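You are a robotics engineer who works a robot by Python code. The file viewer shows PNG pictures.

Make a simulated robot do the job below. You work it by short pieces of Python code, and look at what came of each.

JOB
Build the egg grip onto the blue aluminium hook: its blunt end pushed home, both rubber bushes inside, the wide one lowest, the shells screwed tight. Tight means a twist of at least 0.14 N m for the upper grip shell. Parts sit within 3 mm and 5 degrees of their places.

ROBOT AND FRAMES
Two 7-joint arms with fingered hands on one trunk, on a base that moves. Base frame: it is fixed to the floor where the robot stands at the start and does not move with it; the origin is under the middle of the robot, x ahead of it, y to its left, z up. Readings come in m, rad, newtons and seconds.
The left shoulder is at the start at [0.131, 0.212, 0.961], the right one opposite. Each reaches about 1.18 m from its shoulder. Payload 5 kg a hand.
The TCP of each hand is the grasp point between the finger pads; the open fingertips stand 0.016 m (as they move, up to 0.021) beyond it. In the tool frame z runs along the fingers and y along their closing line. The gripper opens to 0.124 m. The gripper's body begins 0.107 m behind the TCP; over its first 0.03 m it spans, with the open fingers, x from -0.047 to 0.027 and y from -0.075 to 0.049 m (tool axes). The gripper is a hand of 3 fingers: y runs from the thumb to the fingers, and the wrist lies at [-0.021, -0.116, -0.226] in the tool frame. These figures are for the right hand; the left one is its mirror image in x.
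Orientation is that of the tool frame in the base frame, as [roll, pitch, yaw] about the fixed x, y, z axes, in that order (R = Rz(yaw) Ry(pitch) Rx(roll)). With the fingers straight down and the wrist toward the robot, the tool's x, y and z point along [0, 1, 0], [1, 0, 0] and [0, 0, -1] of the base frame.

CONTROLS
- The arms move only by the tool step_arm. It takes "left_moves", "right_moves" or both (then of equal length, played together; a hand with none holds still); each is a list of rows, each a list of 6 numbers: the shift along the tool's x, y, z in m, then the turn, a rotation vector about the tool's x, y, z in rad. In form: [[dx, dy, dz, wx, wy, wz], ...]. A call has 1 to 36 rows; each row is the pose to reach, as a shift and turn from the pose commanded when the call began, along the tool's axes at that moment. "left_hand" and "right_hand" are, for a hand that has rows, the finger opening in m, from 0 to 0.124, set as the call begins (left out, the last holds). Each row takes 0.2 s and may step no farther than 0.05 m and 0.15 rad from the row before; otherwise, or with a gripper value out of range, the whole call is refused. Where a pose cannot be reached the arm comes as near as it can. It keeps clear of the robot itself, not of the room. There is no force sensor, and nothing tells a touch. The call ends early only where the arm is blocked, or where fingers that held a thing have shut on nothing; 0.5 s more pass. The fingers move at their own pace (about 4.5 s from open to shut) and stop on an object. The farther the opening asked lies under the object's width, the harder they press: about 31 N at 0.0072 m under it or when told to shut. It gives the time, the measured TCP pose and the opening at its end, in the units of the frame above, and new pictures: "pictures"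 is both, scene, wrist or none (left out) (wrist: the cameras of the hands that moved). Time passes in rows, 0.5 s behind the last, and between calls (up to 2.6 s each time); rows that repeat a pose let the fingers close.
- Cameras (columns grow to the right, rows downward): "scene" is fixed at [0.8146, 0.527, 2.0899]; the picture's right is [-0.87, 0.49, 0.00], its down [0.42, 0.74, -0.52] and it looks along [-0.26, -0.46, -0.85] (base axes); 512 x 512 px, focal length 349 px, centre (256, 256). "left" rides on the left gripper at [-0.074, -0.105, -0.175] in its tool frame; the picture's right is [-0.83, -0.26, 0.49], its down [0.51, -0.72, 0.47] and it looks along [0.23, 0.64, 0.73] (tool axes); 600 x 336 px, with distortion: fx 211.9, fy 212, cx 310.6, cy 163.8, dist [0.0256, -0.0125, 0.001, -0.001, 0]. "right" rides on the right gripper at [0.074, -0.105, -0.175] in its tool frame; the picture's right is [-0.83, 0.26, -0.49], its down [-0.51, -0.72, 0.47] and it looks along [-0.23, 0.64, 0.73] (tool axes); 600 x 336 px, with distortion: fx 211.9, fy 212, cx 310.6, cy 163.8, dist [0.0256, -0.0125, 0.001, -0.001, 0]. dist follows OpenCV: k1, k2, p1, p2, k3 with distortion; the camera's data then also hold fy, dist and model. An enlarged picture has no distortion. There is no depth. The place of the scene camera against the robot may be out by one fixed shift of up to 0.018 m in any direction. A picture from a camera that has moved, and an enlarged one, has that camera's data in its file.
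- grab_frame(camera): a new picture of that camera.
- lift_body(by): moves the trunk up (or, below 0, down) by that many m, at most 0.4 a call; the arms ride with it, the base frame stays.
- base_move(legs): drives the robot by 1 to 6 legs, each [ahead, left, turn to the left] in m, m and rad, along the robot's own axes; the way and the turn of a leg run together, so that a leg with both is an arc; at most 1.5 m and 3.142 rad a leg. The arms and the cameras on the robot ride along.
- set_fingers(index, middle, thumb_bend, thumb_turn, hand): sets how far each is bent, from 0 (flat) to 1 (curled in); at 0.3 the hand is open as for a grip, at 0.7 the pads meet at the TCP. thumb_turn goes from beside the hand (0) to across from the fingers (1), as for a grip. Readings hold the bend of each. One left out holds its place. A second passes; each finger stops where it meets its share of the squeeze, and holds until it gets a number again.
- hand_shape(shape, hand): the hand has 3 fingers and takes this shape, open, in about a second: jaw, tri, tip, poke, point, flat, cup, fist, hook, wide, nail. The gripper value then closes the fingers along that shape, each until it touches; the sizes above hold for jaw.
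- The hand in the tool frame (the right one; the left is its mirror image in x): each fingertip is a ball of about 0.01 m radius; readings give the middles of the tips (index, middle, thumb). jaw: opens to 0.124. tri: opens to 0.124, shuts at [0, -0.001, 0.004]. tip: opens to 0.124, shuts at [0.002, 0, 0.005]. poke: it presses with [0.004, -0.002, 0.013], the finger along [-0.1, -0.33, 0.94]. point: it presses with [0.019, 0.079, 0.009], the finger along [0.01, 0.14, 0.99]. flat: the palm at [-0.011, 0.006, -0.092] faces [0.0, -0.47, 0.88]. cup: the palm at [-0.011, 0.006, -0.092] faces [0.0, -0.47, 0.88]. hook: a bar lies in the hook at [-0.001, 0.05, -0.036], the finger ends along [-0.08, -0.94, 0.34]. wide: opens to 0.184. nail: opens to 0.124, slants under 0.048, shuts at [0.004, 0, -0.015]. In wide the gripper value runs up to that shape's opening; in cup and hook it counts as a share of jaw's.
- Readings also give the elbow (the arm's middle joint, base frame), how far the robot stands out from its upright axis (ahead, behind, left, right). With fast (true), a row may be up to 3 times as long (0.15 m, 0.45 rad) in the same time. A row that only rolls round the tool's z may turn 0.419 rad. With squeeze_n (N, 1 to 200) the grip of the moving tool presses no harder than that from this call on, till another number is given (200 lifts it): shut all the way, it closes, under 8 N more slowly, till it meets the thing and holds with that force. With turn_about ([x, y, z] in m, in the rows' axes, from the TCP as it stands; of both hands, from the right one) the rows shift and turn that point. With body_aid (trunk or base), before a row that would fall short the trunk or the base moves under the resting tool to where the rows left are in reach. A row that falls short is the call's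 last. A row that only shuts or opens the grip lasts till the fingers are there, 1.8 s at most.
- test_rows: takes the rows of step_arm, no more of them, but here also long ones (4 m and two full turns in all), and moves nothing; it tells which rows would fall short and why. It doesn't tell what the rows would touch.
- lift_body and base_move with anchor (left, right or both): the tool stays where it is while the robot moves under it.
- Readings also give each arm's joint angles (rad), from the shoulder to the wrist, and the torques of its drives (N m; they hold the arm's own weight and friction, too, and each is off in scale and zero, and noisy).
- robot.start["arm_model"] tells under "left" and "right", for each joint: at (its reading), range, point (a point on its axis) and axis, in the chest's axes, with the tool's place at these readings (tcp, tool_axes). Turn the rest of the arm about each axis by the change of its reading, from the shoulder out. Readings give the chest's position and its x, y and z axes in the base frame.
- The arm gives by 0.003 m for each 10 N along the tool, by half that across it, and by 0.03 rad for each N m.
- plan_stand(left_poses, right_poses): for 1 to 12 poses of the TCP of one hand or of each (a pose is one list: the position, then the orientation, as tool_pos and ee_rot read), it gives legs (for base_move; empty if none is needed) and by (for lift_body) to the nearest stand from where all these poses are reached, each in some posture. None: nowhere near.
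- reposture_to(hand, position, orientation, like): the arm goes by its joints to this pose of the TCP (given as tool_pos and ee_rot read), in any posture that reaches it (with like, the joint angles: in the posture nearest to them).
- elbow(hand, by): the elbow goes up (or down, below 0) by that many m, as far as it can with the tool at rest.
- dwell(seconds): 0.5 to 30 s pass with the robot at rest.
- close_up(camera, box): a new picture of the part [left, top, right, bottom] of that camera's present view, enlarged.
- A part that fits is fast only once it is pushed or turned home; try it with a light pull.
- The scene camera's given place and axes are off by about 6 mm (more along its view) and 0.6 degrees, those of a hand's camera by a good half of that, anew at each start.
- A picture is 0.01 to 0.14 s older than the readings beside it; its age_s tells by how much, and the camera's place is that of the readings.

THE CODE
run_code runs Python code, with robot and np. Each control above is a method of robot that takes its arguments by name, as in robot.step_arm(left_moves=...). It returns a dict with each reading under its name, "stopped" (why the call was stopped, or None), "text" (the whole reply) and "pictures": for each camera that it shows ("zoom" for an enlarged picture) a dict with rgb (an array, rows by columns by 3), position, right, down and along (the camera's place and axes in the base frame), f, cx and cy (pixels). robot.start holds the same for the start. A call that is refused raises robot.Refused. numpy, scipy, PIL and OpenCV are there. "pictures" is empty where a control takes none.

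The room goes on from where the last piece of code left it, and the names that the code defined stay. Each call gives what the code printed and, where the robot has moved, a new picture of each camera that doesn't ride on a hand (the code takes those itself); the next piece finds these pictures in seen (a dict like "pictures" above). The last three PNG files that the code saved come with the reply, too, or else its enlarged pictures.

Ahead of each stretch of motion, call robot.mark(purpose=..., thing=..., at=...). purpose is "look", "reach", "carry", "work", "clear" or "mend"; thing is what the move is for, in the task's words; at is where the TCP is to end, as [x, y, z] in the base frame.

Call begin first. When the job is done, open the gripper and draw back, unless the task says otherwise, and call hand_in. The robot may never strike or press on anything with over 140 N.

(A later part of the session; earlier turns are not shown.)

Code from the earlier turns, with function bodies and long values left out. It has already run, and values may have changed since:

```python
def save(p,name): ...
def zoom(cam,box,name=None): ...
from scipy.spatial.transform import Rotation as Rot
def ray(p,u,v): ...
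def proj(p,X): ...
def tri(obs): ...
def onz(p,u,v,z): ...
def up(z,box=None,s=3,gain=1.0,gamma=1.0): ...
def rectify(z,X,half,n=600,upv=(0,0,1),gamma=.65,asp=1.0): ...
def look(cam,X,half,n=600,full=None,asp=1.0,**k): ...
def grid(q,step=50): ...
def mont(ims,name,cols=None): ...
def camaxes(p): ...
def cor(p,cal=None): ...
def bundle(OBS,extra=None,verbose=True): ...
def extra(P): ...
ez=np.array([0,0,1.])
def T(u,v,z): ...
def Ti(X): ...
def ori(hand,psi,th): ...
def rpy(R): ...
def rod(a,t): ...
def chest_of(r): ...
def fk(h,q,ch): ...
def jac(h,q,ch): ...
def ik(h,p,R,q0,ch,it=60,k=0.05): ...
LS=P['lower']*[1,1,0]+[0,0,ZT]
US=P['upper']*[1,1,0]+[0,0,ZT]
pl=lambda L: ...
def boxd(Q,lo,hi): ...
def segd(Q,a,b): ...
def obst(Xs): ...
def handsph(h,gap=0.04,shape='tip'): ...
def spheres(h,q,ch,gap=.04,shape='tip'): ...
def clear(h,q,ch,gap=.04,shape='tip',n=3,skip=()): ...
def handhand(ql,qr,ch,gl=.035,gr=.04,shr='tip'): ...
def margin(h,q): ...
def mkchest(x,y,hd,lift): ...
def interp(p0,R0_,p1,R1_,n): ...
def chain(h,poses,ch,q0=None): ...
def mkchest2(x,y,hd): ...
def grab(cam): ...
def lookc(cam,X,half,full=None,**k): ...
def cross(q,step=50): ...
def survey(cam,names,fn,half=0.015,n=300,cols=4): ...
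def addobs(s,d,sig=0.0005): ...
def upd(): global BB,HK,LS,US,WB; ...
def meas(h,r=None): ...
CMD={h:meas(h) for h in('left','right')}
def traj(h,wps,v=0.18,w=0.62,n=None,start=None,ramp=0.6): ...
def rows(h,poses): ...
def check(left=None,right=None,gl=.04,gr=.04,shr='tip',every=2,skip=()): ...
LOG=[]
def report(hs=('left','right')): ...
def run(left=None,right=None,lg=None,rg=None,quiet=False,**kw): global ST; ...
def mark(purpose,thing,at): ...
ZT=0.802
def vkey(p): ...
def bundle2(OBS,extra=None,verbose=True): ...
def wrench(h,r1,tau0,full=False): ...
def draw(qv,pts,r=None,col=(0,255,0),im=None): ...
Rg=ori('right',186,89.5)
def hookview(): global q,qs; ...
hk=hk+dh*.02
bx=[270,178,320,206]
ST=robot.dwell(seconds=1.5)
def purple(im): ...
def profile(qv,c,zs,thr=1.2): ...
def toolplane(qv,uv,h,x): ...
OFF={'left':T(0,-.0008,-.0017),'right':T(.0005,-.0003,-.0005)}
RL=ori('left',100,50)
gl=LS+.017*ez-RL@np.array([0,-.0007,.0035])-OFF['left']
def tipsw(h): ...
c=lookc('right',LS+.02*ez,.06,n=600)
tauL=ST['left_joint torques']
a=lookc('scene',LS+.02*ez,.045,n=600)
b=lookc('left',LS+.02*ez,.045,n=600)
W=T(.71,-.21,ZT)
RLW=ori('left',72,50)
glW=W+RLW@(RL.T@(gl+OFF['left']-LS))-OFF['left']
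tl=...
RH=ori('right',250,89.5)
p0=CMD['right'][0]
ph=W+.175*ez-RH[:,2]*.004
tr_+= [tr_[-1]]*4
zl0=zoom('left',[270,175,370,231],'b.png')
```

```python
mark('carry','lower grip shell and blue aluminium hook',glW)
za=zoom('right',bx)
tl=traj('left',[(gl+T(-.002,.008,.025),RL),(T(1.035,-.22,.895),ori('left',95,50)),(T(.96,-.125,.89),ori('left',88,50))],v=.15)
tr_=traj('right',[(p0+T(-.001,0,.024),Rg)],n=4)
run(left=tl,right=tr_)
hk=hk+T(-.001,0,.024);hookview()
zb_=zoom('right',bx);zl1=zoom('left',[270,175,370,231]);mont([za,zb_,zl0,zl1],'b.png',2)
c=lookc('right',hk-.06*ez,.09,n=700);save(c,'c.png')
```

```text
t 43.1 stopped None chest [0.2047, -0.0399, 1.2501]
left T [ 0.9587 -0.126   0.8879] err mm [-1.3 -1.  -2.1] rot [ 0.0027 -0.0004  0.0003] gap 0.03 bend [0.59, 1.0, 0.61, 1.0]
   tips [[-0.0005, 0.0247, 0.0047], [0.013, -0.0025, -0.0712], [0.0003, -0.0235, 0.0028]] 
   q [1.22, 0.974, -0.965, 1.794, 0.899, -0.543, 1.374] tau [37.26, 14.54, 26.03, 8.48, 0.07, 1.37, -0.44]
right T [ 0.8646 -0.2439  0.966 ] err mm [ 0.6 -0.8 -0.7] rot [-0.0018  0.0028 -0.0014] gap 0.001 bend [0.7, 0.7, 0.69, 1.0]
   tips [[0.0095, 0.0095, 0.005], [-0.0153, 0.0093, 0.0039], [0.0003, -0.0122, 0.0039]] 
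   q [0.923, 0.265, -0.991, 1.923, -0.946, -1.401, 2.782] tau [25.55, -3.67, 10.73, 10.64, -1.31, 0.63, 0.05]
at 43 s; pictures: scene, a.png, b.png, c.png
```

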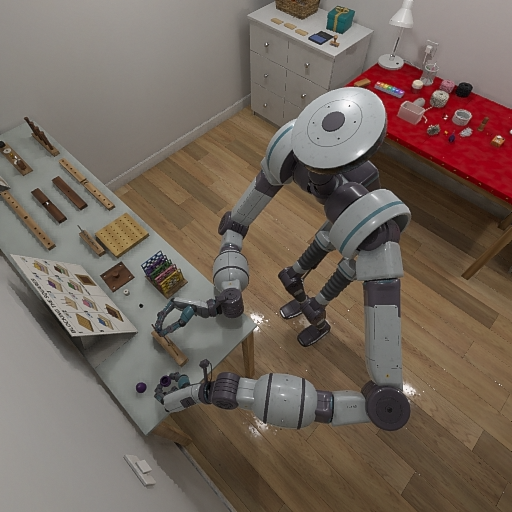

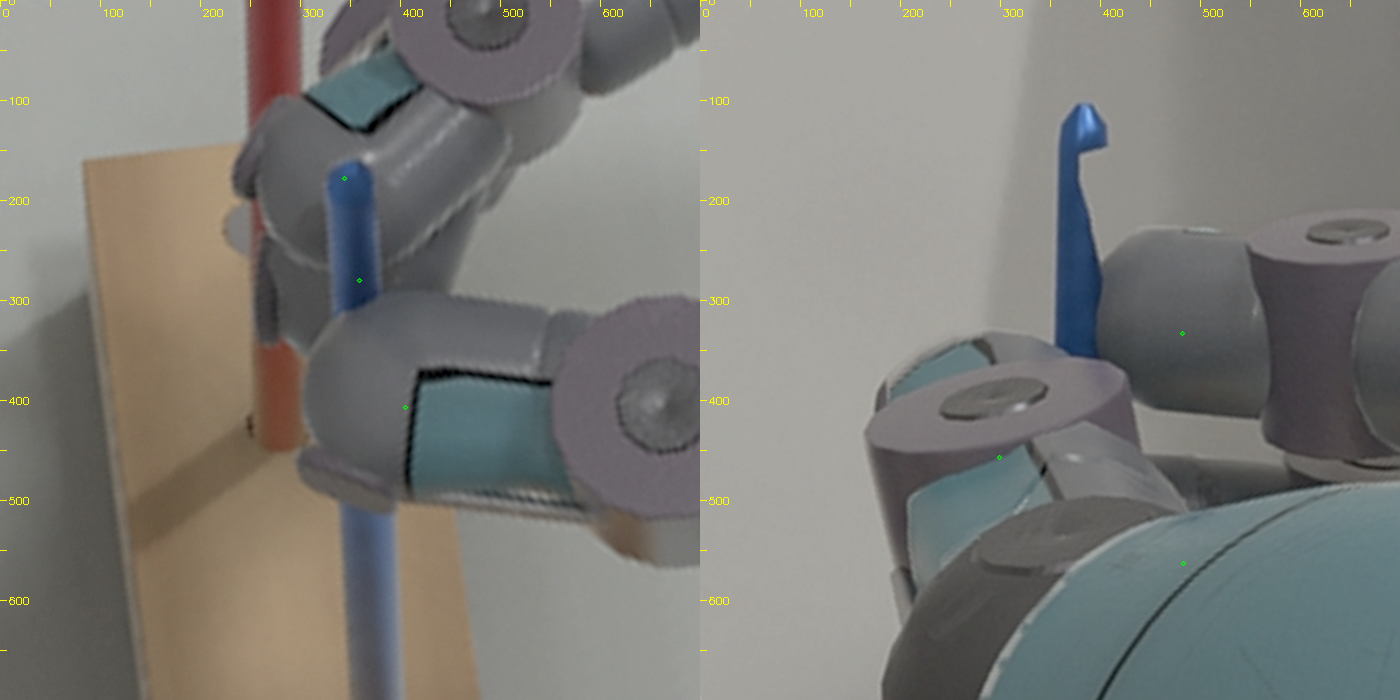

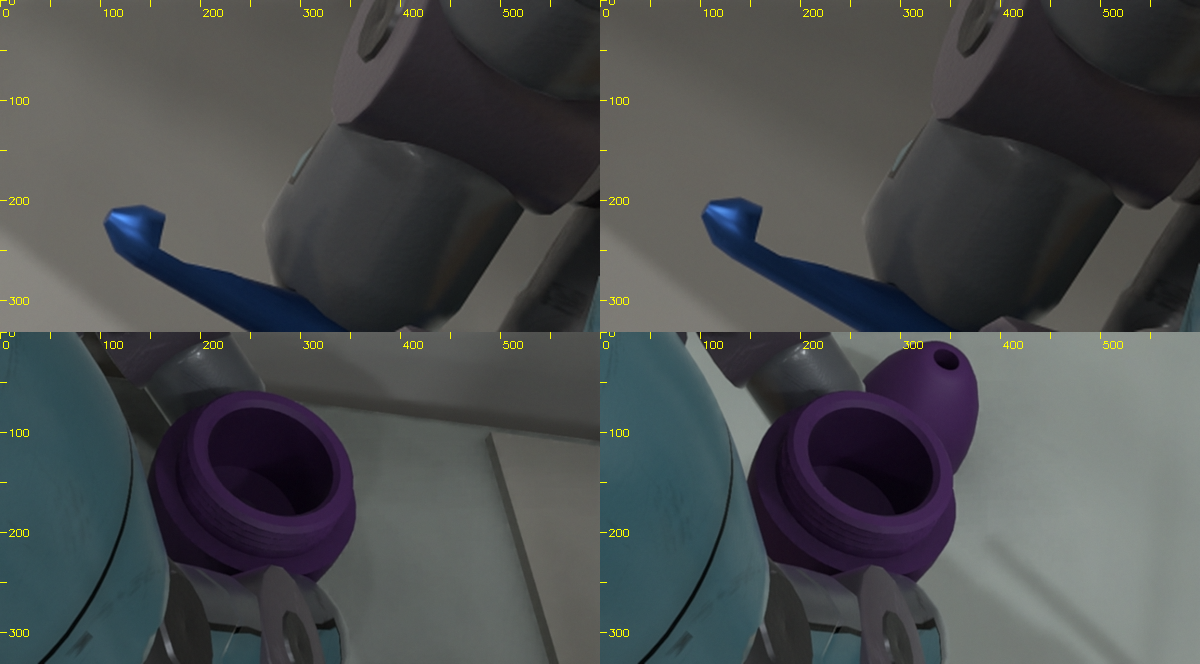

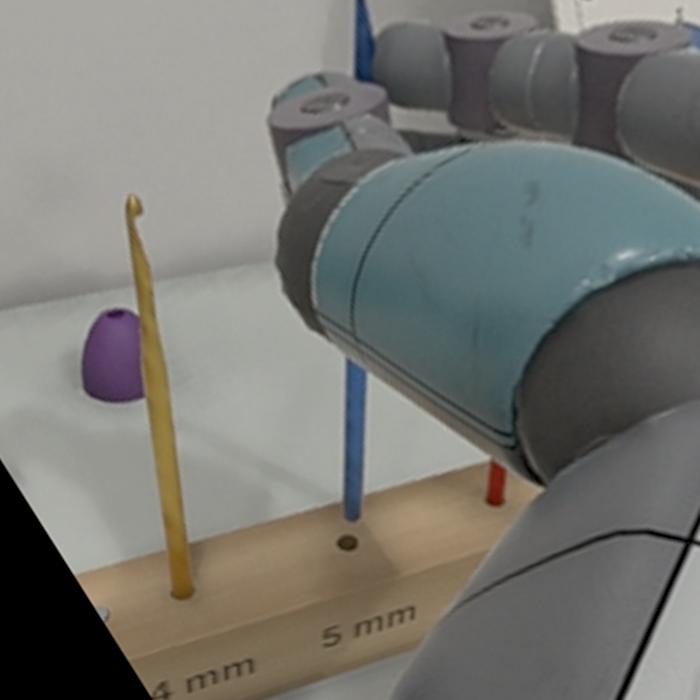

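```python
tl=traj('left',[(T(.83,-.122,.87),ori('left',80,50)),(glW+T(.012,.015,.014),RLW),(glW+.003*ez,RLW)],v=.16)
ph=W+.178*ez-RH[:,2]*.002
tr_=traj('right',[(T(.80,-.265,.982),ori('right',205,89.5)),(ph+T(.012,-.03,.003),ori('right',241,89.5)),(ph,RH)],n=len(tl)+2)
check(left=tl+[tl[-1]]*2,right=tr_,gl=.035,gr=.005,shr='jaw',every=3,skip=('table',))
run(left=tl,right=tr_)
zc=zoom('right',bx);zl2=zoom('left',[270,175,370,231]);mont([zb_,zc,zl1,zl2],'b.png',2)
vs=[lookc(c,W+.11*ez,.115,n=900,asp=.5) for c in('left','right','scene')];mont([cross(v) for v in vs],'a.png')
vb=[lookc(c,W+.035*ez,.04,n=600,asp=.8) for c in('left','right','scene')];mont([cross(v) for v in vb],'c.png')
```

```text
0  l [ 0.955 -0.125  0.89 ] e0.000 m(0.71, 3) [(0.059, 'rack', 'thumb'), (0.067, 'yel', 'thumb')] r [ 0.861 -0.245  0.968] e0.000 m(0.24, 6) [(0.018, 'red', 'mid'), (0.037, 'yel', 'thumb')] (0.128, 'thumb', 'thumb')
3  l [ 0.888 -0.122  0.881] e0.000 m(0.58, 3) [(0.044, 'rack', 'thumb'), (0.053, 'yel', 'thumb')] r [ 0.817 -0.262  0.98 ] e0.000 m(0.31, 6) [(0.039, 'red', 'mid'), (0.078, 'yel', 'thumb')] (0.149, 'thumb', 'thumb')
6  l [ 0.804 -0.128  0.864] e0.000 m(0.44, 3) [(0.033, 'rack', 'index'), (0.052, 'yel', 'index')] r [ 0.773 -0.263  0.983] e0.000 m(0.28, 3) [(0.059, 'squares', 'palm'), (0.08, 'red', 'mid')] (0.151, 'index', 'mid')
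9  l [ 0.737 -0.178  0.844] e0.000 m(0.37, 3) [(0.064, 'rack', 'mid'), (0.077, 'yel', 'index')] r [ 0.738 -0.252  0.983] e0.000 m(0.26, 3) [(0.053, 'squares', 'palm'), (0.115, 'red', 'mid')] (0.106, 'index', 'mid')
12  l [ 0.711 -0.207  0.826] e0.000 m(0.36, 3) [(0.083, 'rack', 'mid'), (0.097, 'yel', 'index')] r [ 0.714 -0.226  0.982] e0.000 m(0.29, 3) [(0.054, 'squares', 'palm'), (0.141, 'red', 'mid')] (0.081, 'index', 'mid')
14  l [ 0.711 -0.207  0.826] e0.000 m(0.36, 3) [(0.083, 'rack', 'mid'), (0.097, 'yel', 'index')] r [ 0.709 -0.212  0.98 ] e0.000 m(0.3, 3) [(0.06, 'squares', 'palm'), (0.142, 'yel', 'mid')] (0.071, 'palm', 'mid')
{'left': array([ 0.88,  0.94, -0.9 ,  2.16,  0.63, -0.58,  1.39]), 'right': array([ 0.79,  0.82, -0.83,  2.21, -0.02, -0.22,  2.36])}
every row is in reach
left fingertips at the last pose, as now bent (base frame): [[0.765, -0.008, 0.822], [0.739, 0.06, 0.861], [0.716, -0.004, 0.823]]
right fingertips at the last pose, as now bent (base frame): [[0.75, -0.003, 0.989], [0.75, -0.004, 0.965], [0.729, -0.003, 0.98]]
t 46.6 stopped None chest [0.2048, -0.0399, 1.2503]
left T [ 0.7105 -0.2071  0.8253] err mm [-1.  -0.3 -0.6] rot [-0.0021  0.0011 -0.0012] gap 0.03 bend [0.59, 1.0, 0.61, 1.0]
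   tips [[-0.0005, 0.0247, 0.0047], [0.013, -0.0025, -0.0712], [0.0003, -0.0235, 0.0028]] 
   q [0.932, 0.958, -0.972, 2.154, 0.595, -0.552, 1.454] tau [27.94, 14.74, 21.99, 11.27, 0.08, 1.38, -0.37]
right T [ 0.7083 -0.2117  0.9808] err mm [-1.   0.2  0.8] rot [ 0.0014 -0.0033  0.0036] gap 0.0015 bend [0.7, 0.7, 0.69, 1.0]
   tips [[0.0078, 0.0092, 0.0039], [-0.0153, 0.0093, 0.0039], [0.0003, -0.0122, 0.0039]] 
   q [0.831, 0.848, -0.876, 2.208, -0.173, -0.213, 2.538] tau [20.0, 14.45, 14.56, 8.89, -0.05, 1.23, 0.2]
at 47 s; pictures: scene, b.png, a.png, c.png
```

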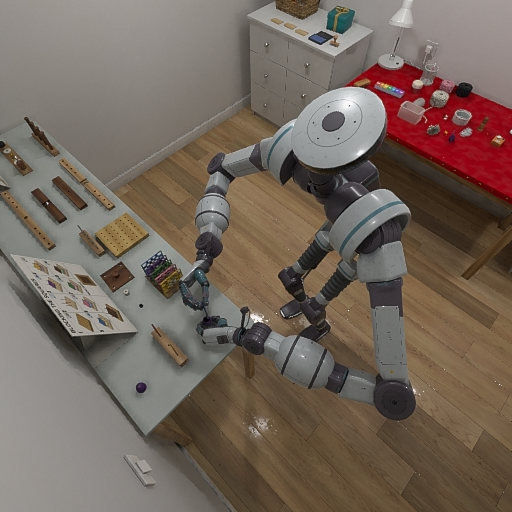

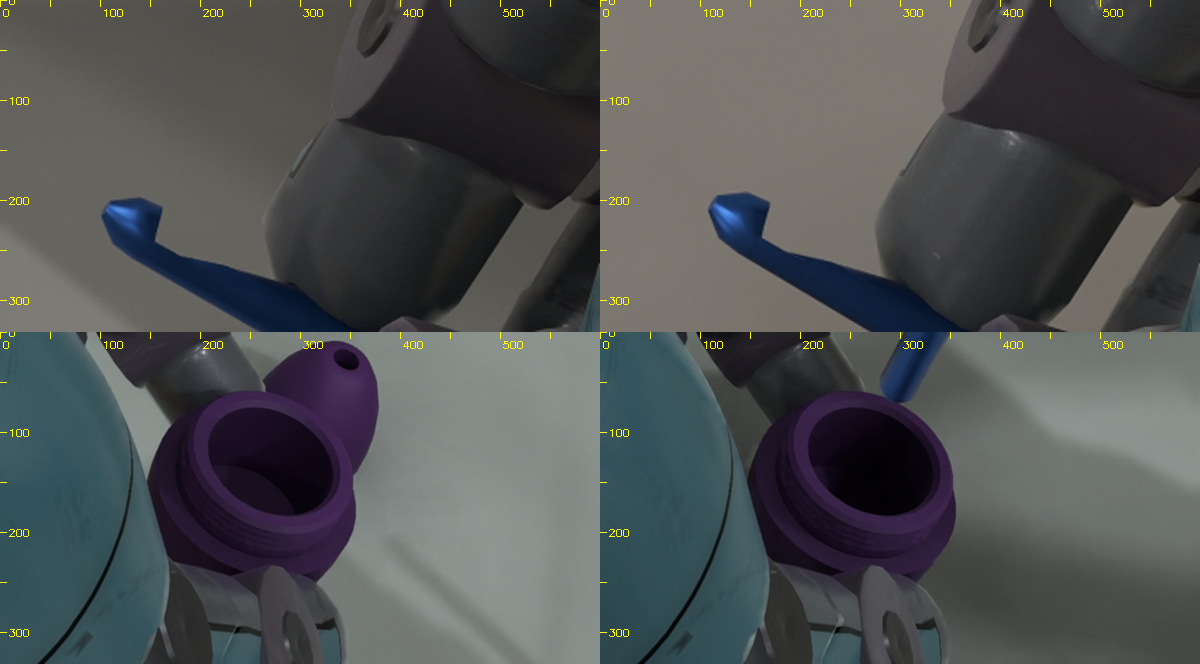

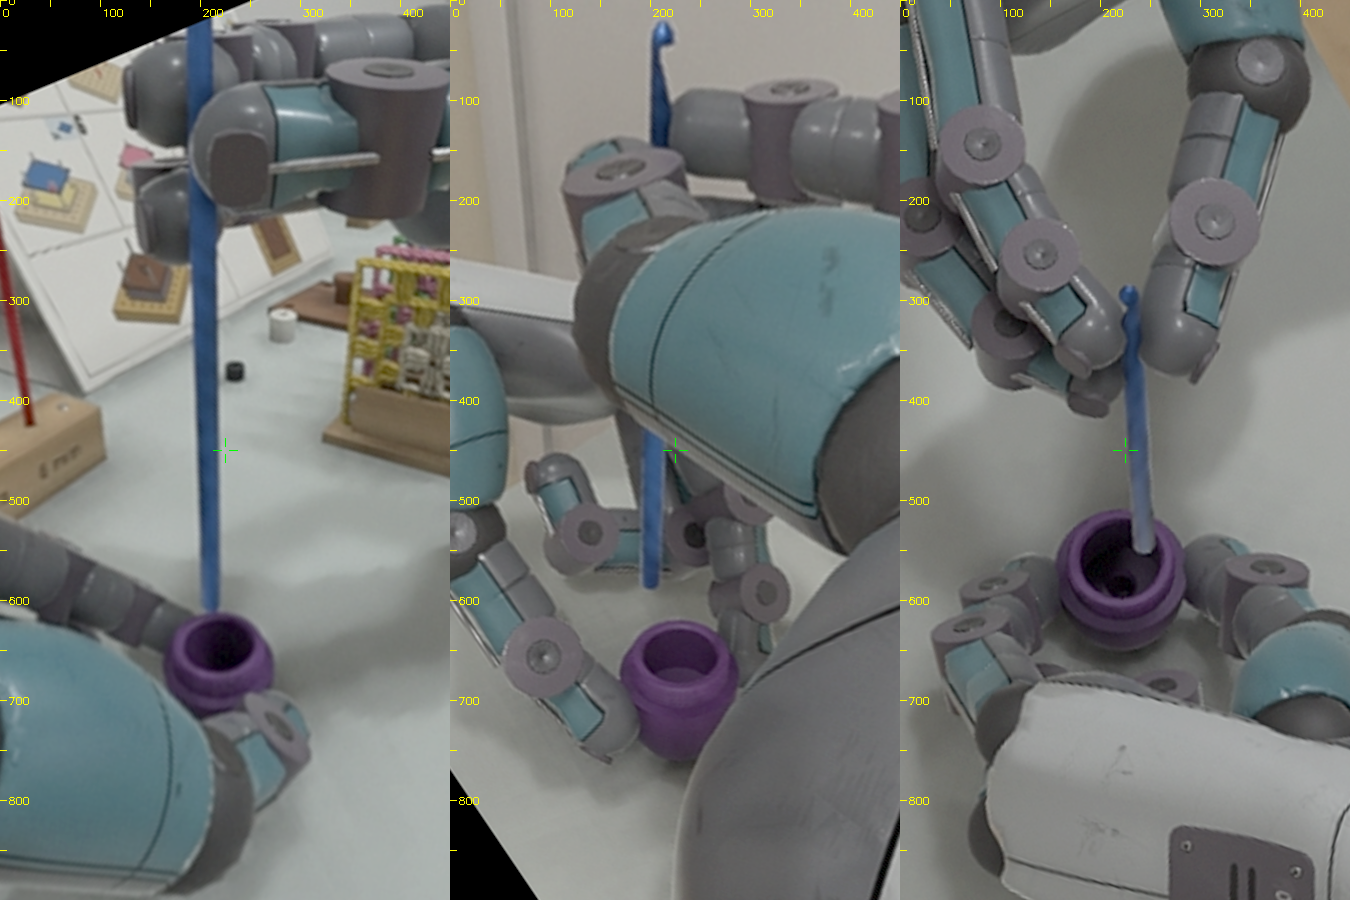

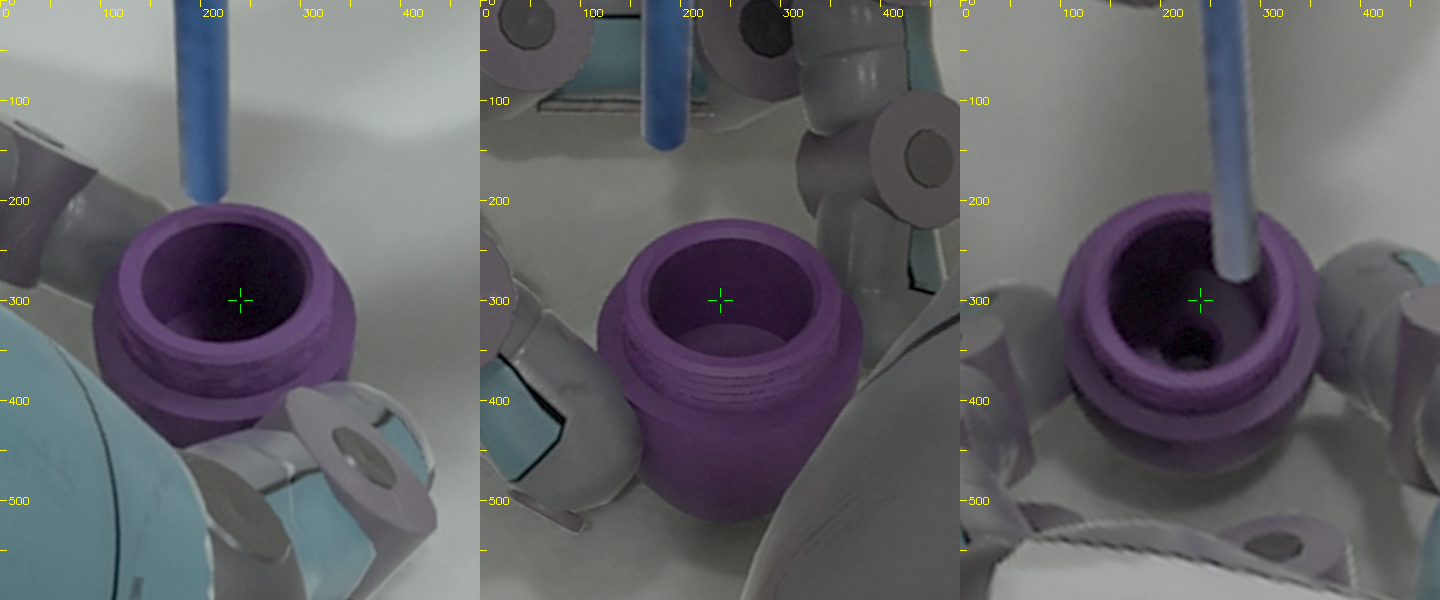

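```python
def tie(views,uvs):
    "shift each corrected camera so that all agree on one reference point"
    cs=[cor(v) for v in views];X,e_=tri([(c,*uv) for c,uv in zip(cs,uvs)]);sh={}
    for v,c,uv in zip(views,cs,uvs):
        o,d=ray(c,*uv);sh[v['cam']]=(X-o)-d*((X-o)@d)
    return X,sh,e_
def tied(v,sh):
    c=cor(v);c['position']=c['position']+sh[v['cam']];return c
def blueline(v,y0,y1,x0,x1,excl=()):
    a=v['rgb'].astype(float);s=(a[...,2]-a[...,0])/(a[...,2]+a[...,0]+10);s2=(a[...,2]-a[...,1])/(a[...,2]+a[...,1]+10)
    m=(s>.10)&(s2>.06);pts=[]
    for y in range(y0,y1):
        if any(e0<=y<=e1 for e0,e1 in excl):continue
        xs=np.nonzero(m[y,x0:x1])[0]
        if len(xs)>5 and xs[-1]-xs[0]<len(xs)+3:pts.append((x0+(xs[0]+xs[-1])/2,y,len(xs)))
    pts=np.array(pts)
    for i in range(3):
        k=np.polyfit(pts[:,1],pts[:,0],1);r=pts[:,0]-np.polyval(k,pts[:,1]);pts=pts[abs(r)<max(.8,2*r.std())]
    return k,len(pts),r.std()
def axis3(views,lines,sh):
    N=[];O=[]
    for v,k in zip(views,lines):
        c=tied(v,sh);o,d1=ray(c,np.polyval(k,100),100);_,d2=ray(c,np.polyval(k,600),600);n=np.cross(d1,d2);N.append(n/np.linalg.norm(n));O.append(o)
    N=np.array(N);b=(N*np.array(O)).sum(1)
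    def at(z):
        xy,res,_,_=np.linalg.lstsq(N[:,:2],b-N[:,2]*z,rcond=None);return np.r_[xy,z],(N@np.r_[xy,z]-b)
    return at
Xs,sh,e_=tie(vb,[(224,277),(251,294),(229,288)]);print('shell top',Ti(Xs),e_)
Xb,e_=tri([(tied(v,sh),*uv) for v,uv in zip(vb,[(206,187),(185,136),(276,262)])]);print('hook bottom',Ti(Xb),e_)
ln=[blueline(vs[0],270,600,170,240),blueline(vs[1],440,580,180,230),blueline(vs[2],330,500,200,270)];print(ln)
ln[1]=(np.polyfit([30,120,440,580],[213,209.5,np.polyval(ln[1][0],440),np.polyval(ln[1][0],580)],1),)
at=axis3(vs,[l[0] for l in ln],sh)
for z in(Xb[2],.93,.98):print(Ti(at(z)[0]),at(z)[1])
Xt,e_=tri([(tied(vs[1],sh),213,23),(tied(vs[2],sh),229,291)]);print('top',Ti(Xt),e_,np.linalg.norm(Xt-Xb))
dk=at(.98)[0]-at(Xb[2])[0];dk/=np.linalg.norm(dk);print(Ti(dk),RH.T@dk)
```

```text
shell top [ 0.7116 -0.2111  0.8389] [0.0014 0.0009 0.0007]
hook bottom [ 0.7087 -0.2025  0.8641] [0.0003 0.     0.0003]
[(array([  0.0219, 197.6065]), 326, np.float64(0.2668311293990091)), (array([ -0.0187, 211.7104]), 127, np.float64(0.5679408107605299)), (array([  0.0596, 211.2593]), 136, np.float64(0.3297208256284127))]
[ 0.7088 -0.2025  0.8641] [-0.  0.  0.]
[ 0.7099 -0.204   0.93  ] [-0.  0.  0.]
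[ 0.7107 -0.2051  0.98  ] [-0.  0.  0.]
top [ 0.7114 -0.2056  1.0139] [0.0002 0.0002] 0.14986283207081008
[ 0.0161 -0.0221  0.9996] [ 0.9995  0.0227 -0.024 ]
at 47 s; pictures: none, as the robot has not moved
```

```python
def align(h,Xnow,dnow,Xgoal,dgoal=ez):
    w=np.cross(dnow,dgoal);dR=Rot.from_rotvec(w).as_matrix();p,R=CMD[h];pt=p+OFF[h]
    return Xgoal+dR@(pt-Xnow)-OFF[h],dR@R
goal=Xs*[1,1,0]+.836*ez
pr_,Rr_=align('right',Xb,dk,goal)
mark('carry','blue aluminium hook',pr_-.03*ez)
tauL=ST['left_joint torques'];tauR=ST['right_joint torques']
run(left=traj('left',[(CMD['left'][0]-.0045*ez,RLW)],n=3),right=traj('right',[(pr_+.012*ez,Rr_),(pr_,Rr_)],n=6))
print(wrench('left',ST,tauL),wrench('right',ST,tauR))
def views3(X,half,fn,n=600,asp=.8,cams=('left','right','scene'),**k):
    v=[lookc(c,X,half,n=n,asp=asp,**k) for c in cams];mont([cross(x) for x in v],fn);return v
SC=Xs*[1,1,0]+ZT*ez
vs=views3(SC+.10*ez,.105,'a.png',900,.5);vb=views3(SC+.033*ez,.03,'b.png')
```

```text
t 48.2 stopped None chest [0.2045, -0.0399, 1.2503]
left T [ 0.7095 -0.2071  0.8204] err mm [-2.  -0.3 -1. ] rot [-0.0027 -0.0009 -0.0008] gap 0.0302 bend [0.59, 1.0, 0.61, 1.0]
   tips [[-0.0005, 0.0247, 0.0047], [0.013, -0.0025, -0.0712], [0.0003, -0.0235, 0.0028]] 
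   q [0.923, 0.956, -0.972, 2.149, 0.588, -0.545, 1.452] tau [24.62, 16.21, 20.59, 10.63, -0.09, 0.81, -0.4]
right T [ 0.711  -0.2182  0.9531] err mm [ 0.7 -0.2  1. ] rot [0.0014 0.0024 0.0026] gap 0.0014 bend [0.7, 0.7, 0.69, 1.0]
   tips [[0.0086, 0.0094, 0.0058], [-0.014, 0.0099, 0.0043], [-0.0008, -0.0123, 0.0026]] 
   q [0.785, 0.831, -0.855, 2.161, -0.201, -0.162, 2.506] tau [19.43, 14.94, 13.84, 9.36, -0.03, 1.15, 0.07]
(array([-0.9728,  1.7462, -2.0893]), array([0.965 , 1.95  , 1.0763])) (array([-0.7456,  0.201 , -0.9124]), array([1.8792, 1.7671, 0.6452]))
at 48 s; pictures: scene, a.png, b.png
```

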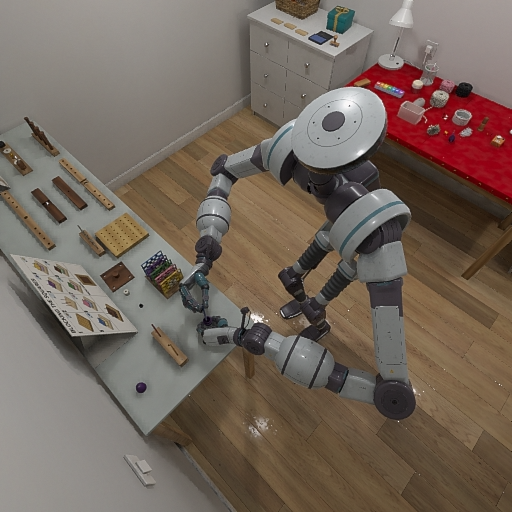

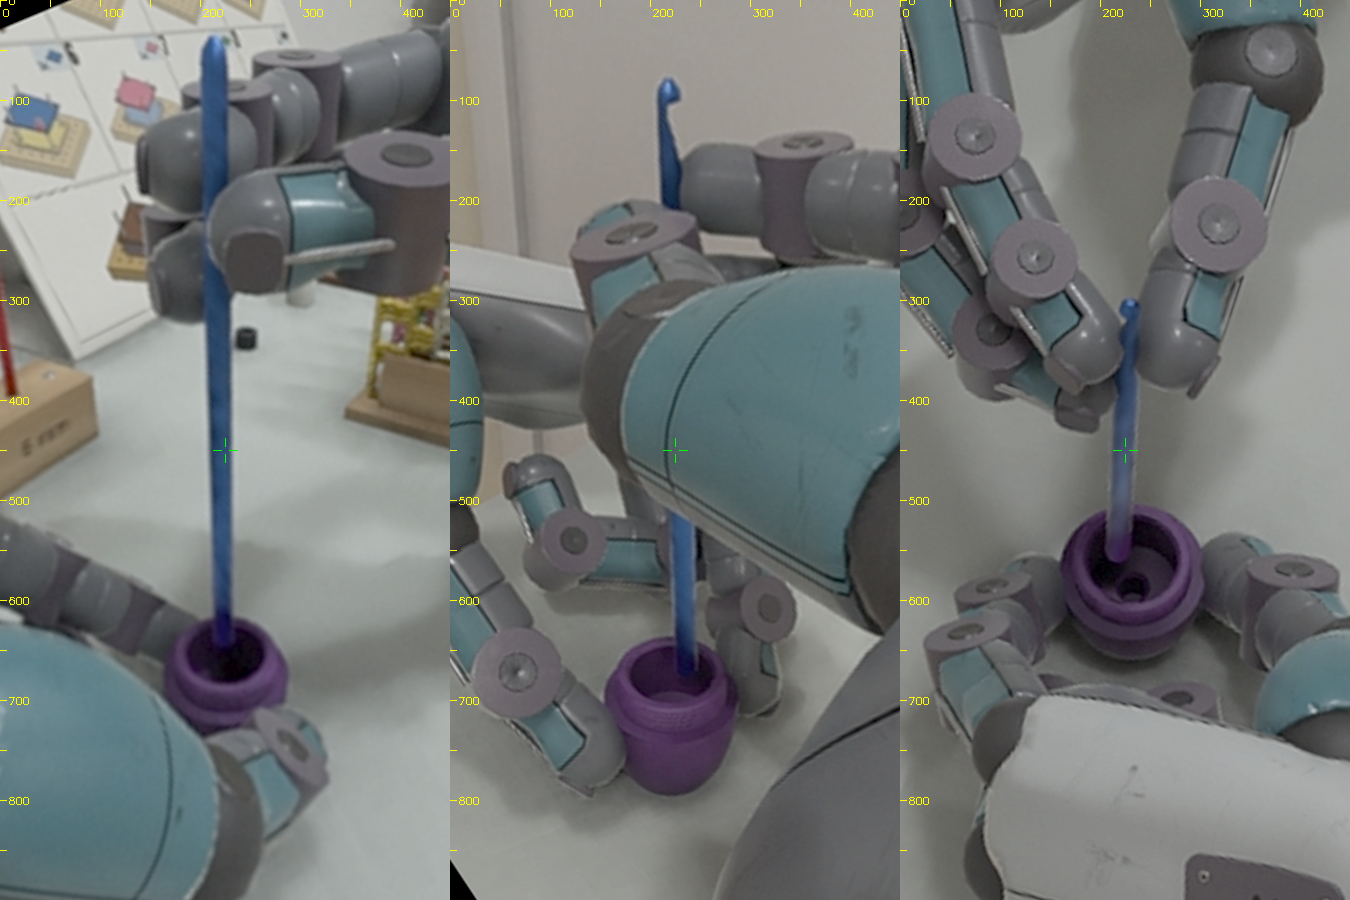

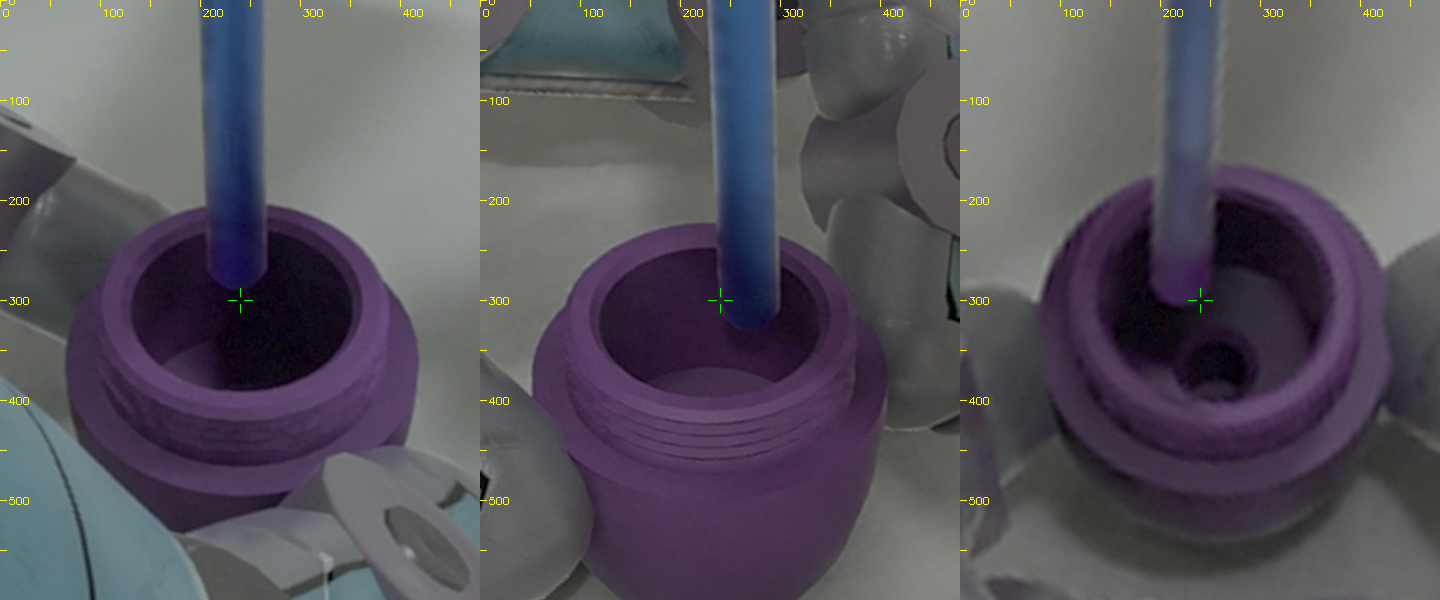

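```python
Xs,sh,e_=tie(vb,[(243,300),(229,314),(253,294)]);print('shell top',Ti(Xs),e_)
Xb,e_=tri([(tied(v,sh),*uv) for v,uv in zip(vb,[(237,270),(270,311),(221,281)])]);print('hook bottom',Ti(Xb),e_)
Xt,e_=tri([(tied(v,sh),*uv) for v,uv in zip(vs,[(214,36),(219,78),(230,304)])]);print('top',Ti(Xt),e_,np.linalg.norm(Xt-Xb))
dk=(Xt-Xb)/np.linalg.norm(Xt-Xb);print(Ti(dk),CMD['right'][1].T@dk)
SC=Xs-.033*ez
pr_,Rr_=align('right',Xb,dk,SC+.019*ez,dgoal=(ez+dk)/2)
run(right=traj('right',[(pr_+.006*ez,Rr_),(pr_,Rr_)],n=4))
vs=views3(SC+.10*ez,.105,'a.png',900,.5);vb=views3(SC+.033*ez,.03,'b.png',gamma=.5)
```

```text
shell top [ 0.7104 -0.2112  0.8348] [0.0009 0.0007 0.0003]
hook bottom [ 0.7129 -0.214   0.8351] [0.0001 0.0003 0.0003]
top [ 0.7116 -0.2092  0.9857] [0.0002 0.0004 0.0005] 0.1506996607979468
[-0.0089  0.0316  0.9995] [1.     0.0035 0.0027]
t 49.5 stopped None chest [0.2046, -0.0399, 1.2503]
left T [ 0.7094 -0.207   0.8202] err mm [-2.1 -0.1 -1.2] rot [-0.0021  0.0011 -0.0012] gap 0.031 bend [0.6, 1.0, 0.61, 1.0]
   tips [[-0.0019, 0.0239, 0.0041], [0.0133, -0.0018, -0.0709], [0.0003, -0.0235, 0.0028]] 
   q [0.923, 0.956, -0.972, 2.149, 0.59, -0.546, 1.452] tau [25.6, 15.89, 20.34, 9.98, -0.14, 0.62, -0.52]
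right T [ 0.7087 -0.2179  0.9392] err mm [ 0.4 -1.   1.4] rot [-0.003  -0.0026  0.0037] gap 0.0024 bend [0.7, 0.7, 0.68, 1.0]
   tips [[0.0086, 0.0094, 0.0058], [-0.014, 0.0099, 0.0043], [0.0001, -0.0121, 0.0026]] 
   q [0.744, 0.81, -0.831, 2.138, -0.215, -0.129, 2.496] tau [18.96, 14.54, 14.75, 10.05, 0.01, 1.22, 0.14]
at 49 s; pictures: scene, a.png, b.png
```

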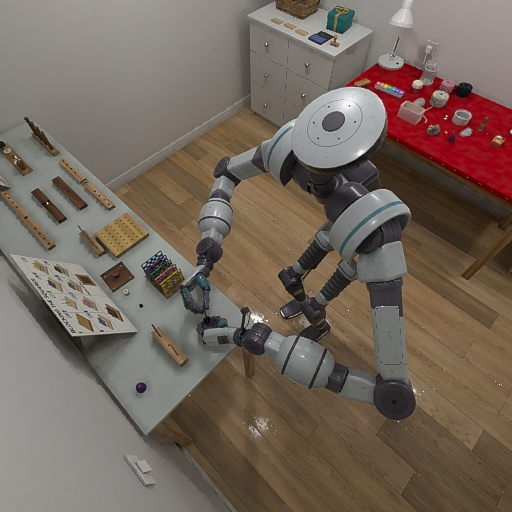

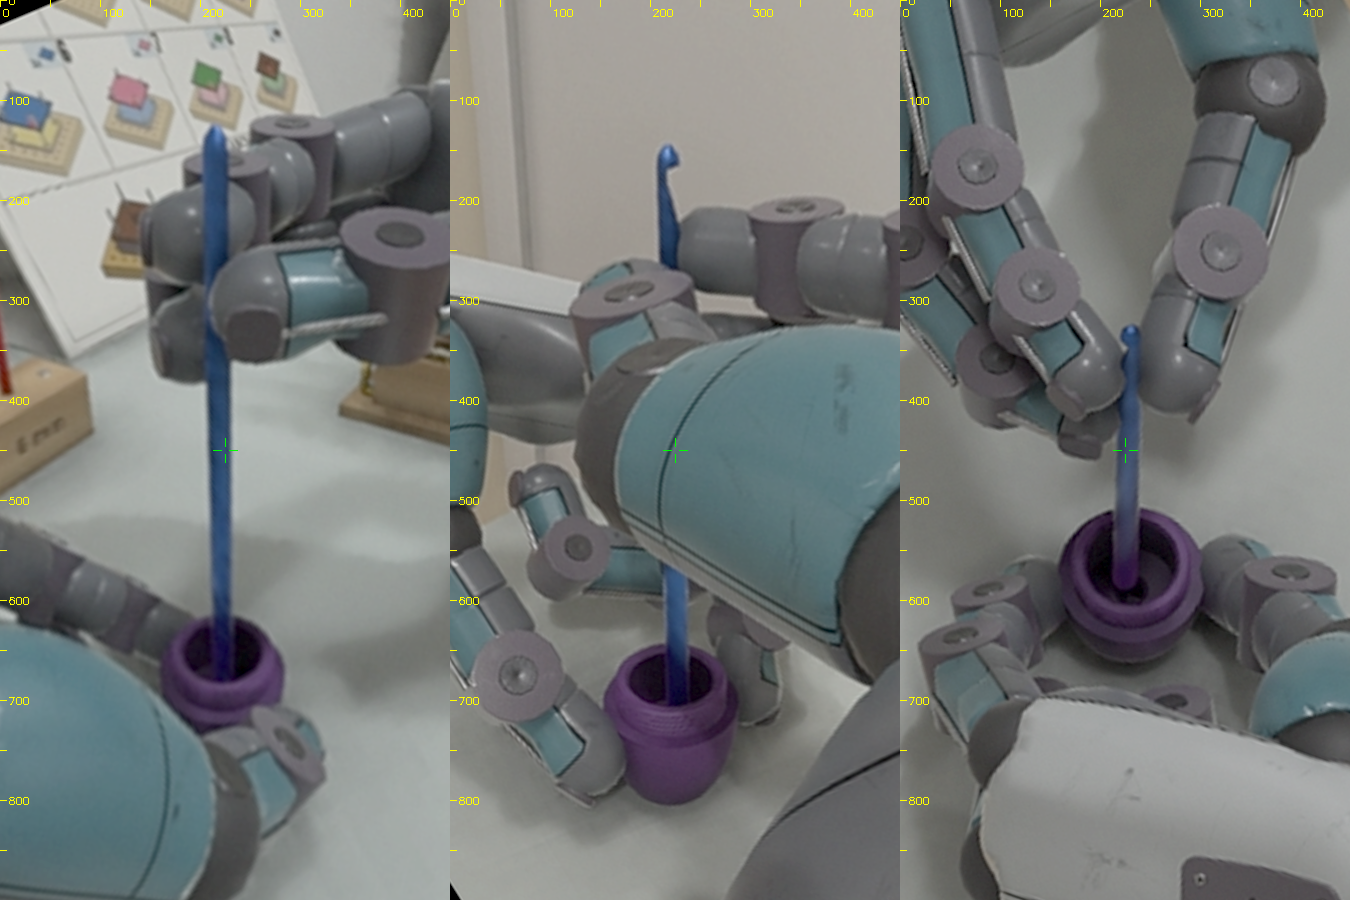

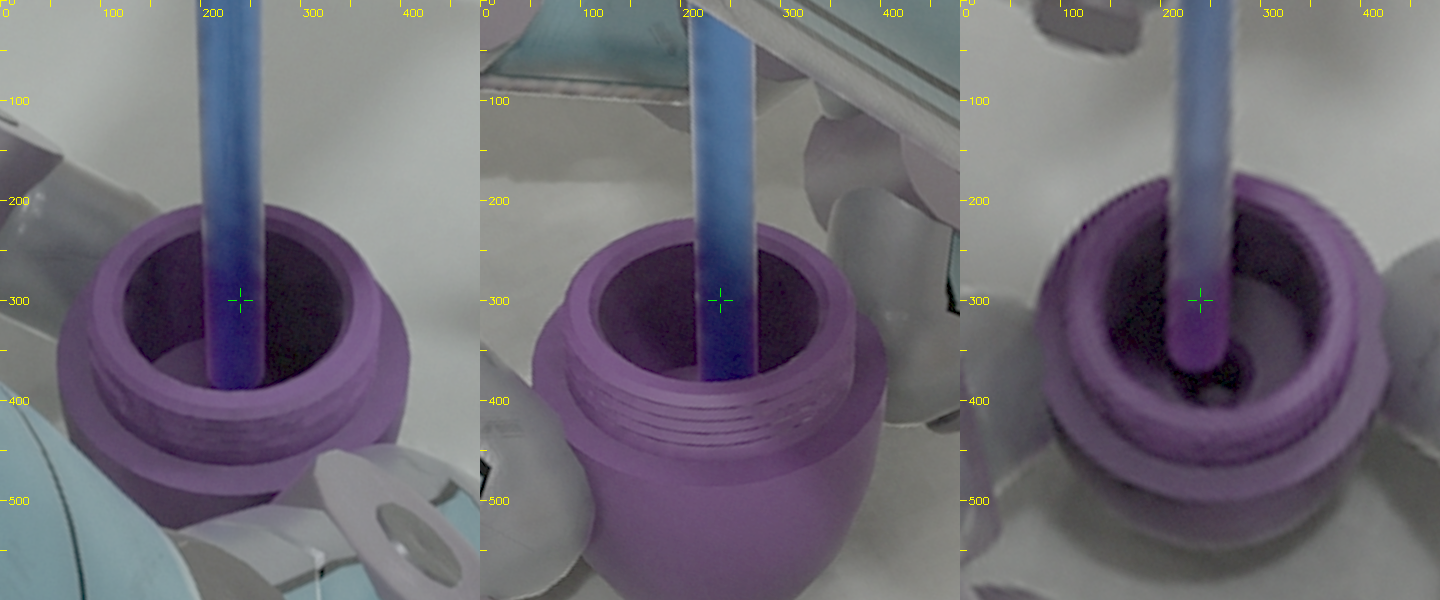

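```python
Xs,sh,e_=tie(vb,[(233.5,298),(229,305),(252,301)]);print('shell top',Ti(Xs),e_)
at=axis3(vb,[np.polyfit([20,370],[229.5,235.5],1),np.polyfit([70,370],[243,248],1),np.polyfit([10,350],[245,237],1)],sh)
Xt,e_=tri([(tied(v,sh),*uv) for v,uv in zip(vs,[(215,126),(218,145),(231,330)])]);print('top',Ti(Xt),e_)
Xb,e_=at(Xt[2]-.1505);print(Ti(Xb),e_)
dk=(Xt-Xb)/np.linalg.norm(Xt-Xb);print(Ti(dk),CMD['right'][1].T@dk)
SC=Xs-.033*ez
pr_,Rr_=align('right',Xb,dk,SC+.017*ez,dgoal=(ez*.7+dk*.3))
tauR=np.mean([l[1]['right_joint torques'] for l in LOG[-2:]],0);tauL=np.mean([l[1]['left_joint torques'] for l in LOG[-2:]],0)
run(right=[(pr_+.001*ez,Rr_),(pr_-.001*ez,Rr_),(pr_-.004*ez,Rr_),(pr_-.007*ez,Rr_)])
print(wrench('left',ST,tauL),wrench('right',ST,tauR))
vs=views3(SC+.10*ez,.105,'a.png',900,.5);vb=views3(SC+.033*ez,.03,'b.png',gamma=.5)
```

```text
shell top [ 0.7098 -0.2105  0.835 ] [0.001  0.0007 0.0004]
top [ 0.7102 -0.2093  0.9714] [0.0001 0.0003 0.0002]
[ 0.7107 -0.2123  0.8209] [-0.      0.0001  0.0001]
[-0.0036  0.0204  0.9998] [1.     0.0027 0.0073]
t 50.6 stopped None chest [0.2044, -0.04, 1.2503]
left T [ 0.7093 -0.207   0.8203] err mm [-2.2 -0.1 -1.1] rot [-0.0021  0.0011 -0.0012] gap 0.031 bend [0.6, 1.0, 0.61, 1.0]
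   tips [[-0.0019, 0.0239, 0.0041], [0.0133, -0.0018, -0.0709], [0.0003, -0.0235, 0.0028]] 
   q [0.923, 0.956, -0.972, 2.149, 0.59, -0.546, 1.452] tau [25.88, 15.89, 20.38, 10.25, 0.02, 0.89, -0.46]
right T [ 0.7087 -0.2164  0.9299] err mm [1.  0.4 1.2] rot [0.0028 0.0021 0.0049] gap 0.0024 bend [0.7, 0.7, 0.68, 1.0]
   tips [[0.0086, 0.0094, 0.0058], [-0.014, 0.0099, 0.0043], [0.0001, -0.0121, 0.0026]] 
   q [0.716, 0.794, -0.815, 2.122, -0.216, -0.106, 2.492] tau [18.74, 13.71, 13.87, 10.0, -0.02, 1.31, 0.14]
(array([-0.0102, -0.784 ,  0.1928]), array([0.9635, 1.9479, 1.0771])) (array([ 0.4973,  1.5183, -0.0873]), array([1.7991, 1.6869, 0.6277]))
at 51 s; pictures: scene, a.png, b.png
```

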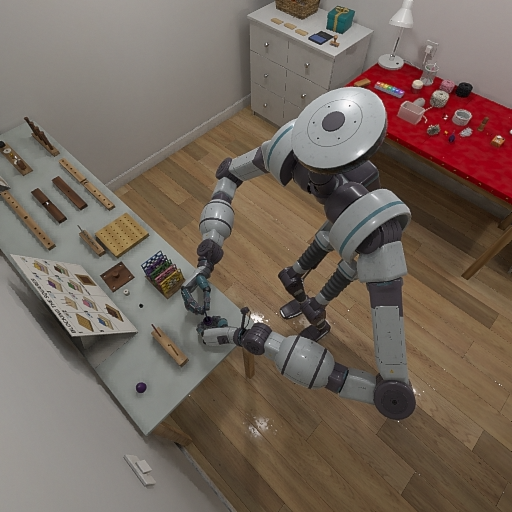

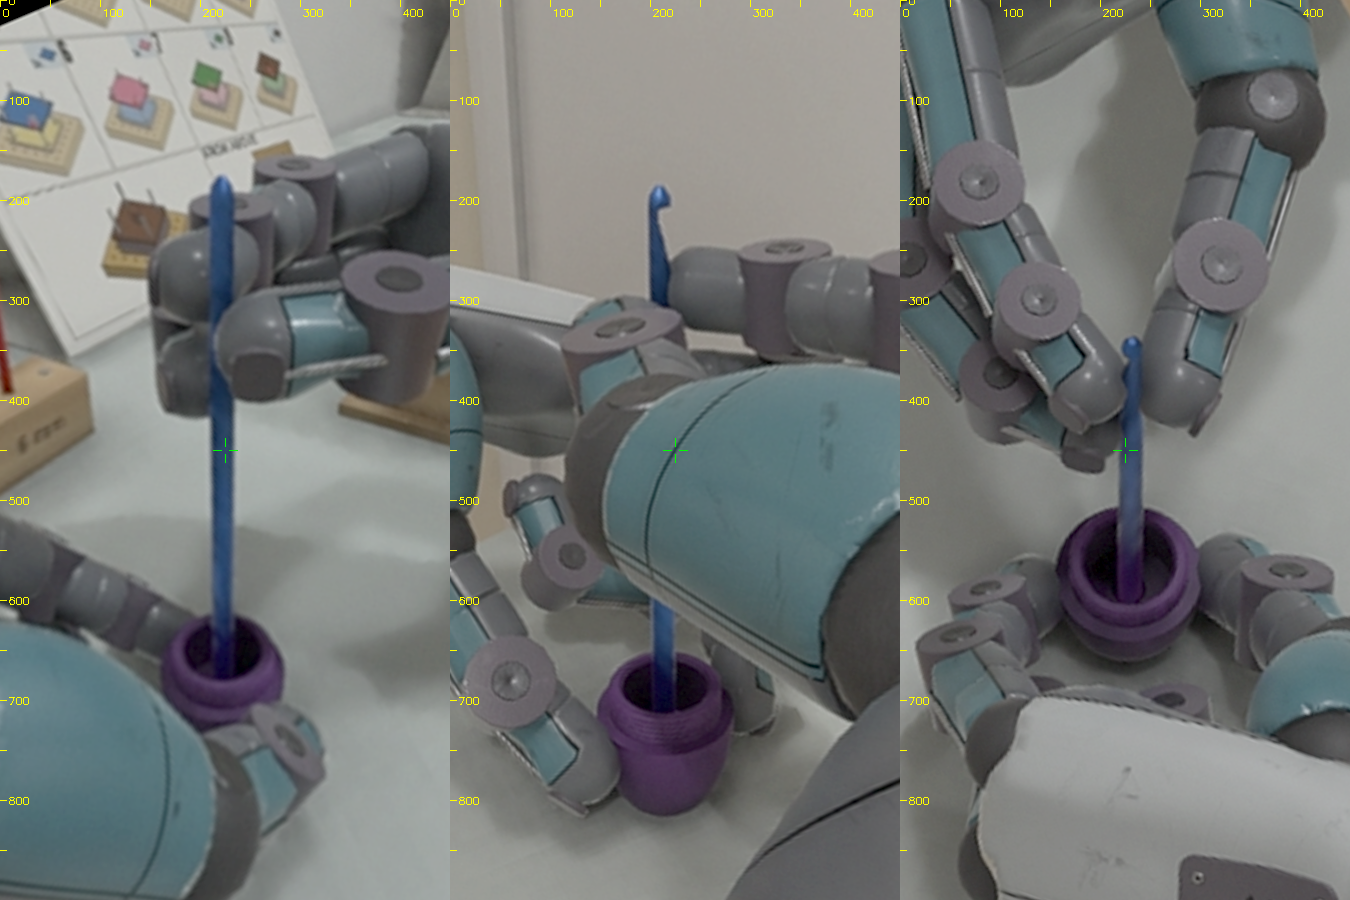

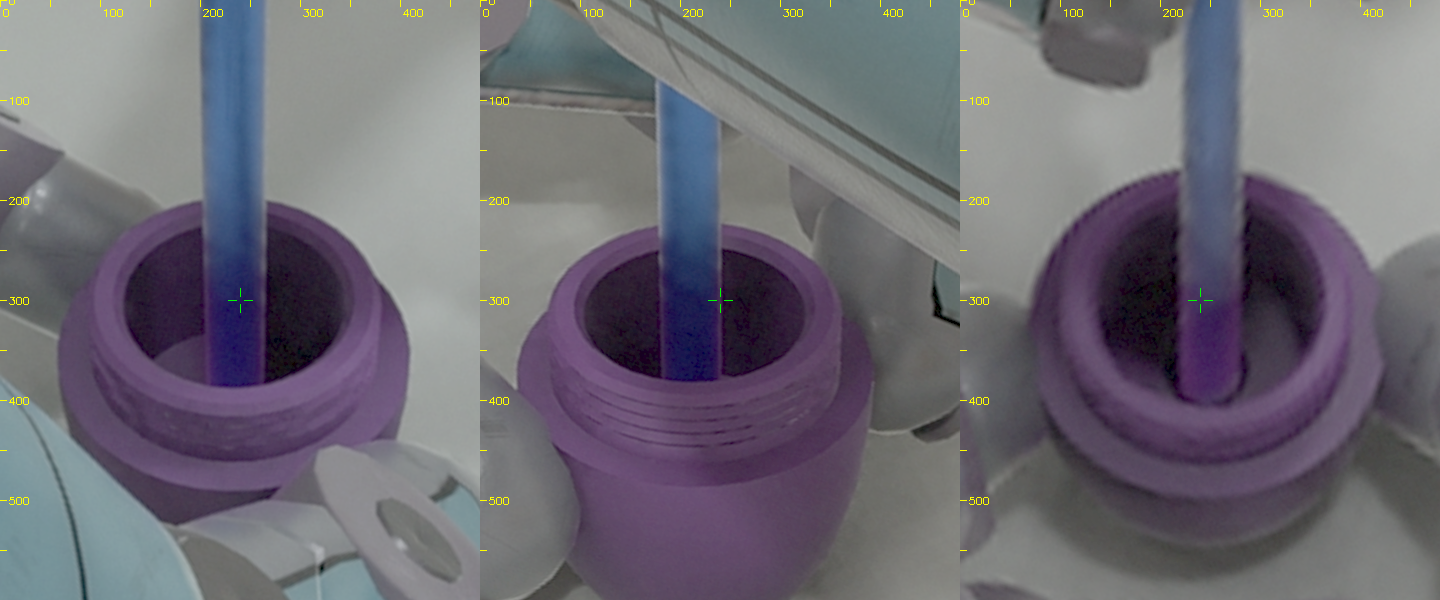

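```python
mark('work','blue aluminium hook',CMD['right'][0]-.009*ez)
def hooktop(fn='a.png'):
    global vt
    vt=[lookc('left',SC+.14*ez,.03,n=600,asp=.7),lookc('left',SC+.033*ez,.03,n=600,asp=.7),lookc('right',SC+.14*ez,.03,n=600,asp=.7),lookc('scene',SC+.12*ez,.03,n=600,asp=.7)]
    mont([cross(v) for v in vt],fn)
    a=vt[0]['rgb'].astype(float);m=((a[...,2]-a[...,0])/(a[...,2]+a[...,0]+10)>.15)&((a[...,2]-a[...,1])/(a[...,2]+a[...,1]+10)>.09)
    y=np.nonzero(m.sum(1)>4)[0][0];x=np.nonzero(m[y+2])[0].mean();o,d=ray(cor(vt[0]),x,y+1)
    t=((SC-o)[:2]@d[:2])/(d[:2]@d[:2]);print('hook top px',x,y,Ti(o+t*d))
hooktop('b.png')
p0,R0_=CMD['right']
run(right=[(p0-d*ez,R0_) for d in(.001,.003,.005,.007,.009,.0095)],rg=0.0,squeeze_n=16)
print(wrench('left',ST,tauL),wrench('right',ST,tauR));hooktop()
```

```text
hook top px 206.0 91 [ 0.7101 -0.2104  0.9631]
t 52.0 stopped None chest [0.2039, -0.0397, 1.2498]
left T [ 0.7093 -0.2069  0.8203] err mm [-2.2  0.  -1.1] rot [-0.0021  0.0011 -0.0012] gap 0.031 bend [0.6, 1.0, 0.61, 1.0]
   tips [[-0.0013, 0.0235, 0.0041], [0.0133, -0.0018, -0.0709], [0.0003, -0.0235, 0.0028]] 
   q [0.923, 0.956, -0.972, 2.147, 0.59, -0.546, 1.452] tau [25.75, 14.87, 20.47, 11.86, 0.0, 1.02, -0.5]
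right T [ 0.7077 -0.2159  0.9231] err mm [0.  0.9 3.9] rot [ 0.0037 -0.0019  0.0059] gap 0.0 bend [0.7, 0.7, 0.7, 1.0]
   tips [[0.0074, 0.0082, 0.0057], [-0.0159, 0.0096, 0.0045], [0.0004, -0.0109, 0.0036]] 
   q [0.7, 0.784, -0.806, 2.107, -0.22, -0.087, 2.484] tau [14.84, 14.5, 10.57, 7.72, 0.07, 0.53, -0.15]
(array([-1.2387, -0.4323,  1.2552]), array([0.9657, 1.9446, 1.0783])) (array([ 0.1426,  2.9353, -6.2844]), array([1.7681, 1.6563, 0.6221]))
hook top px 198.5 159 [ 0.7107 -0.21    0.9564]
at 52 s; pictures: scene, b.png, a.png
```

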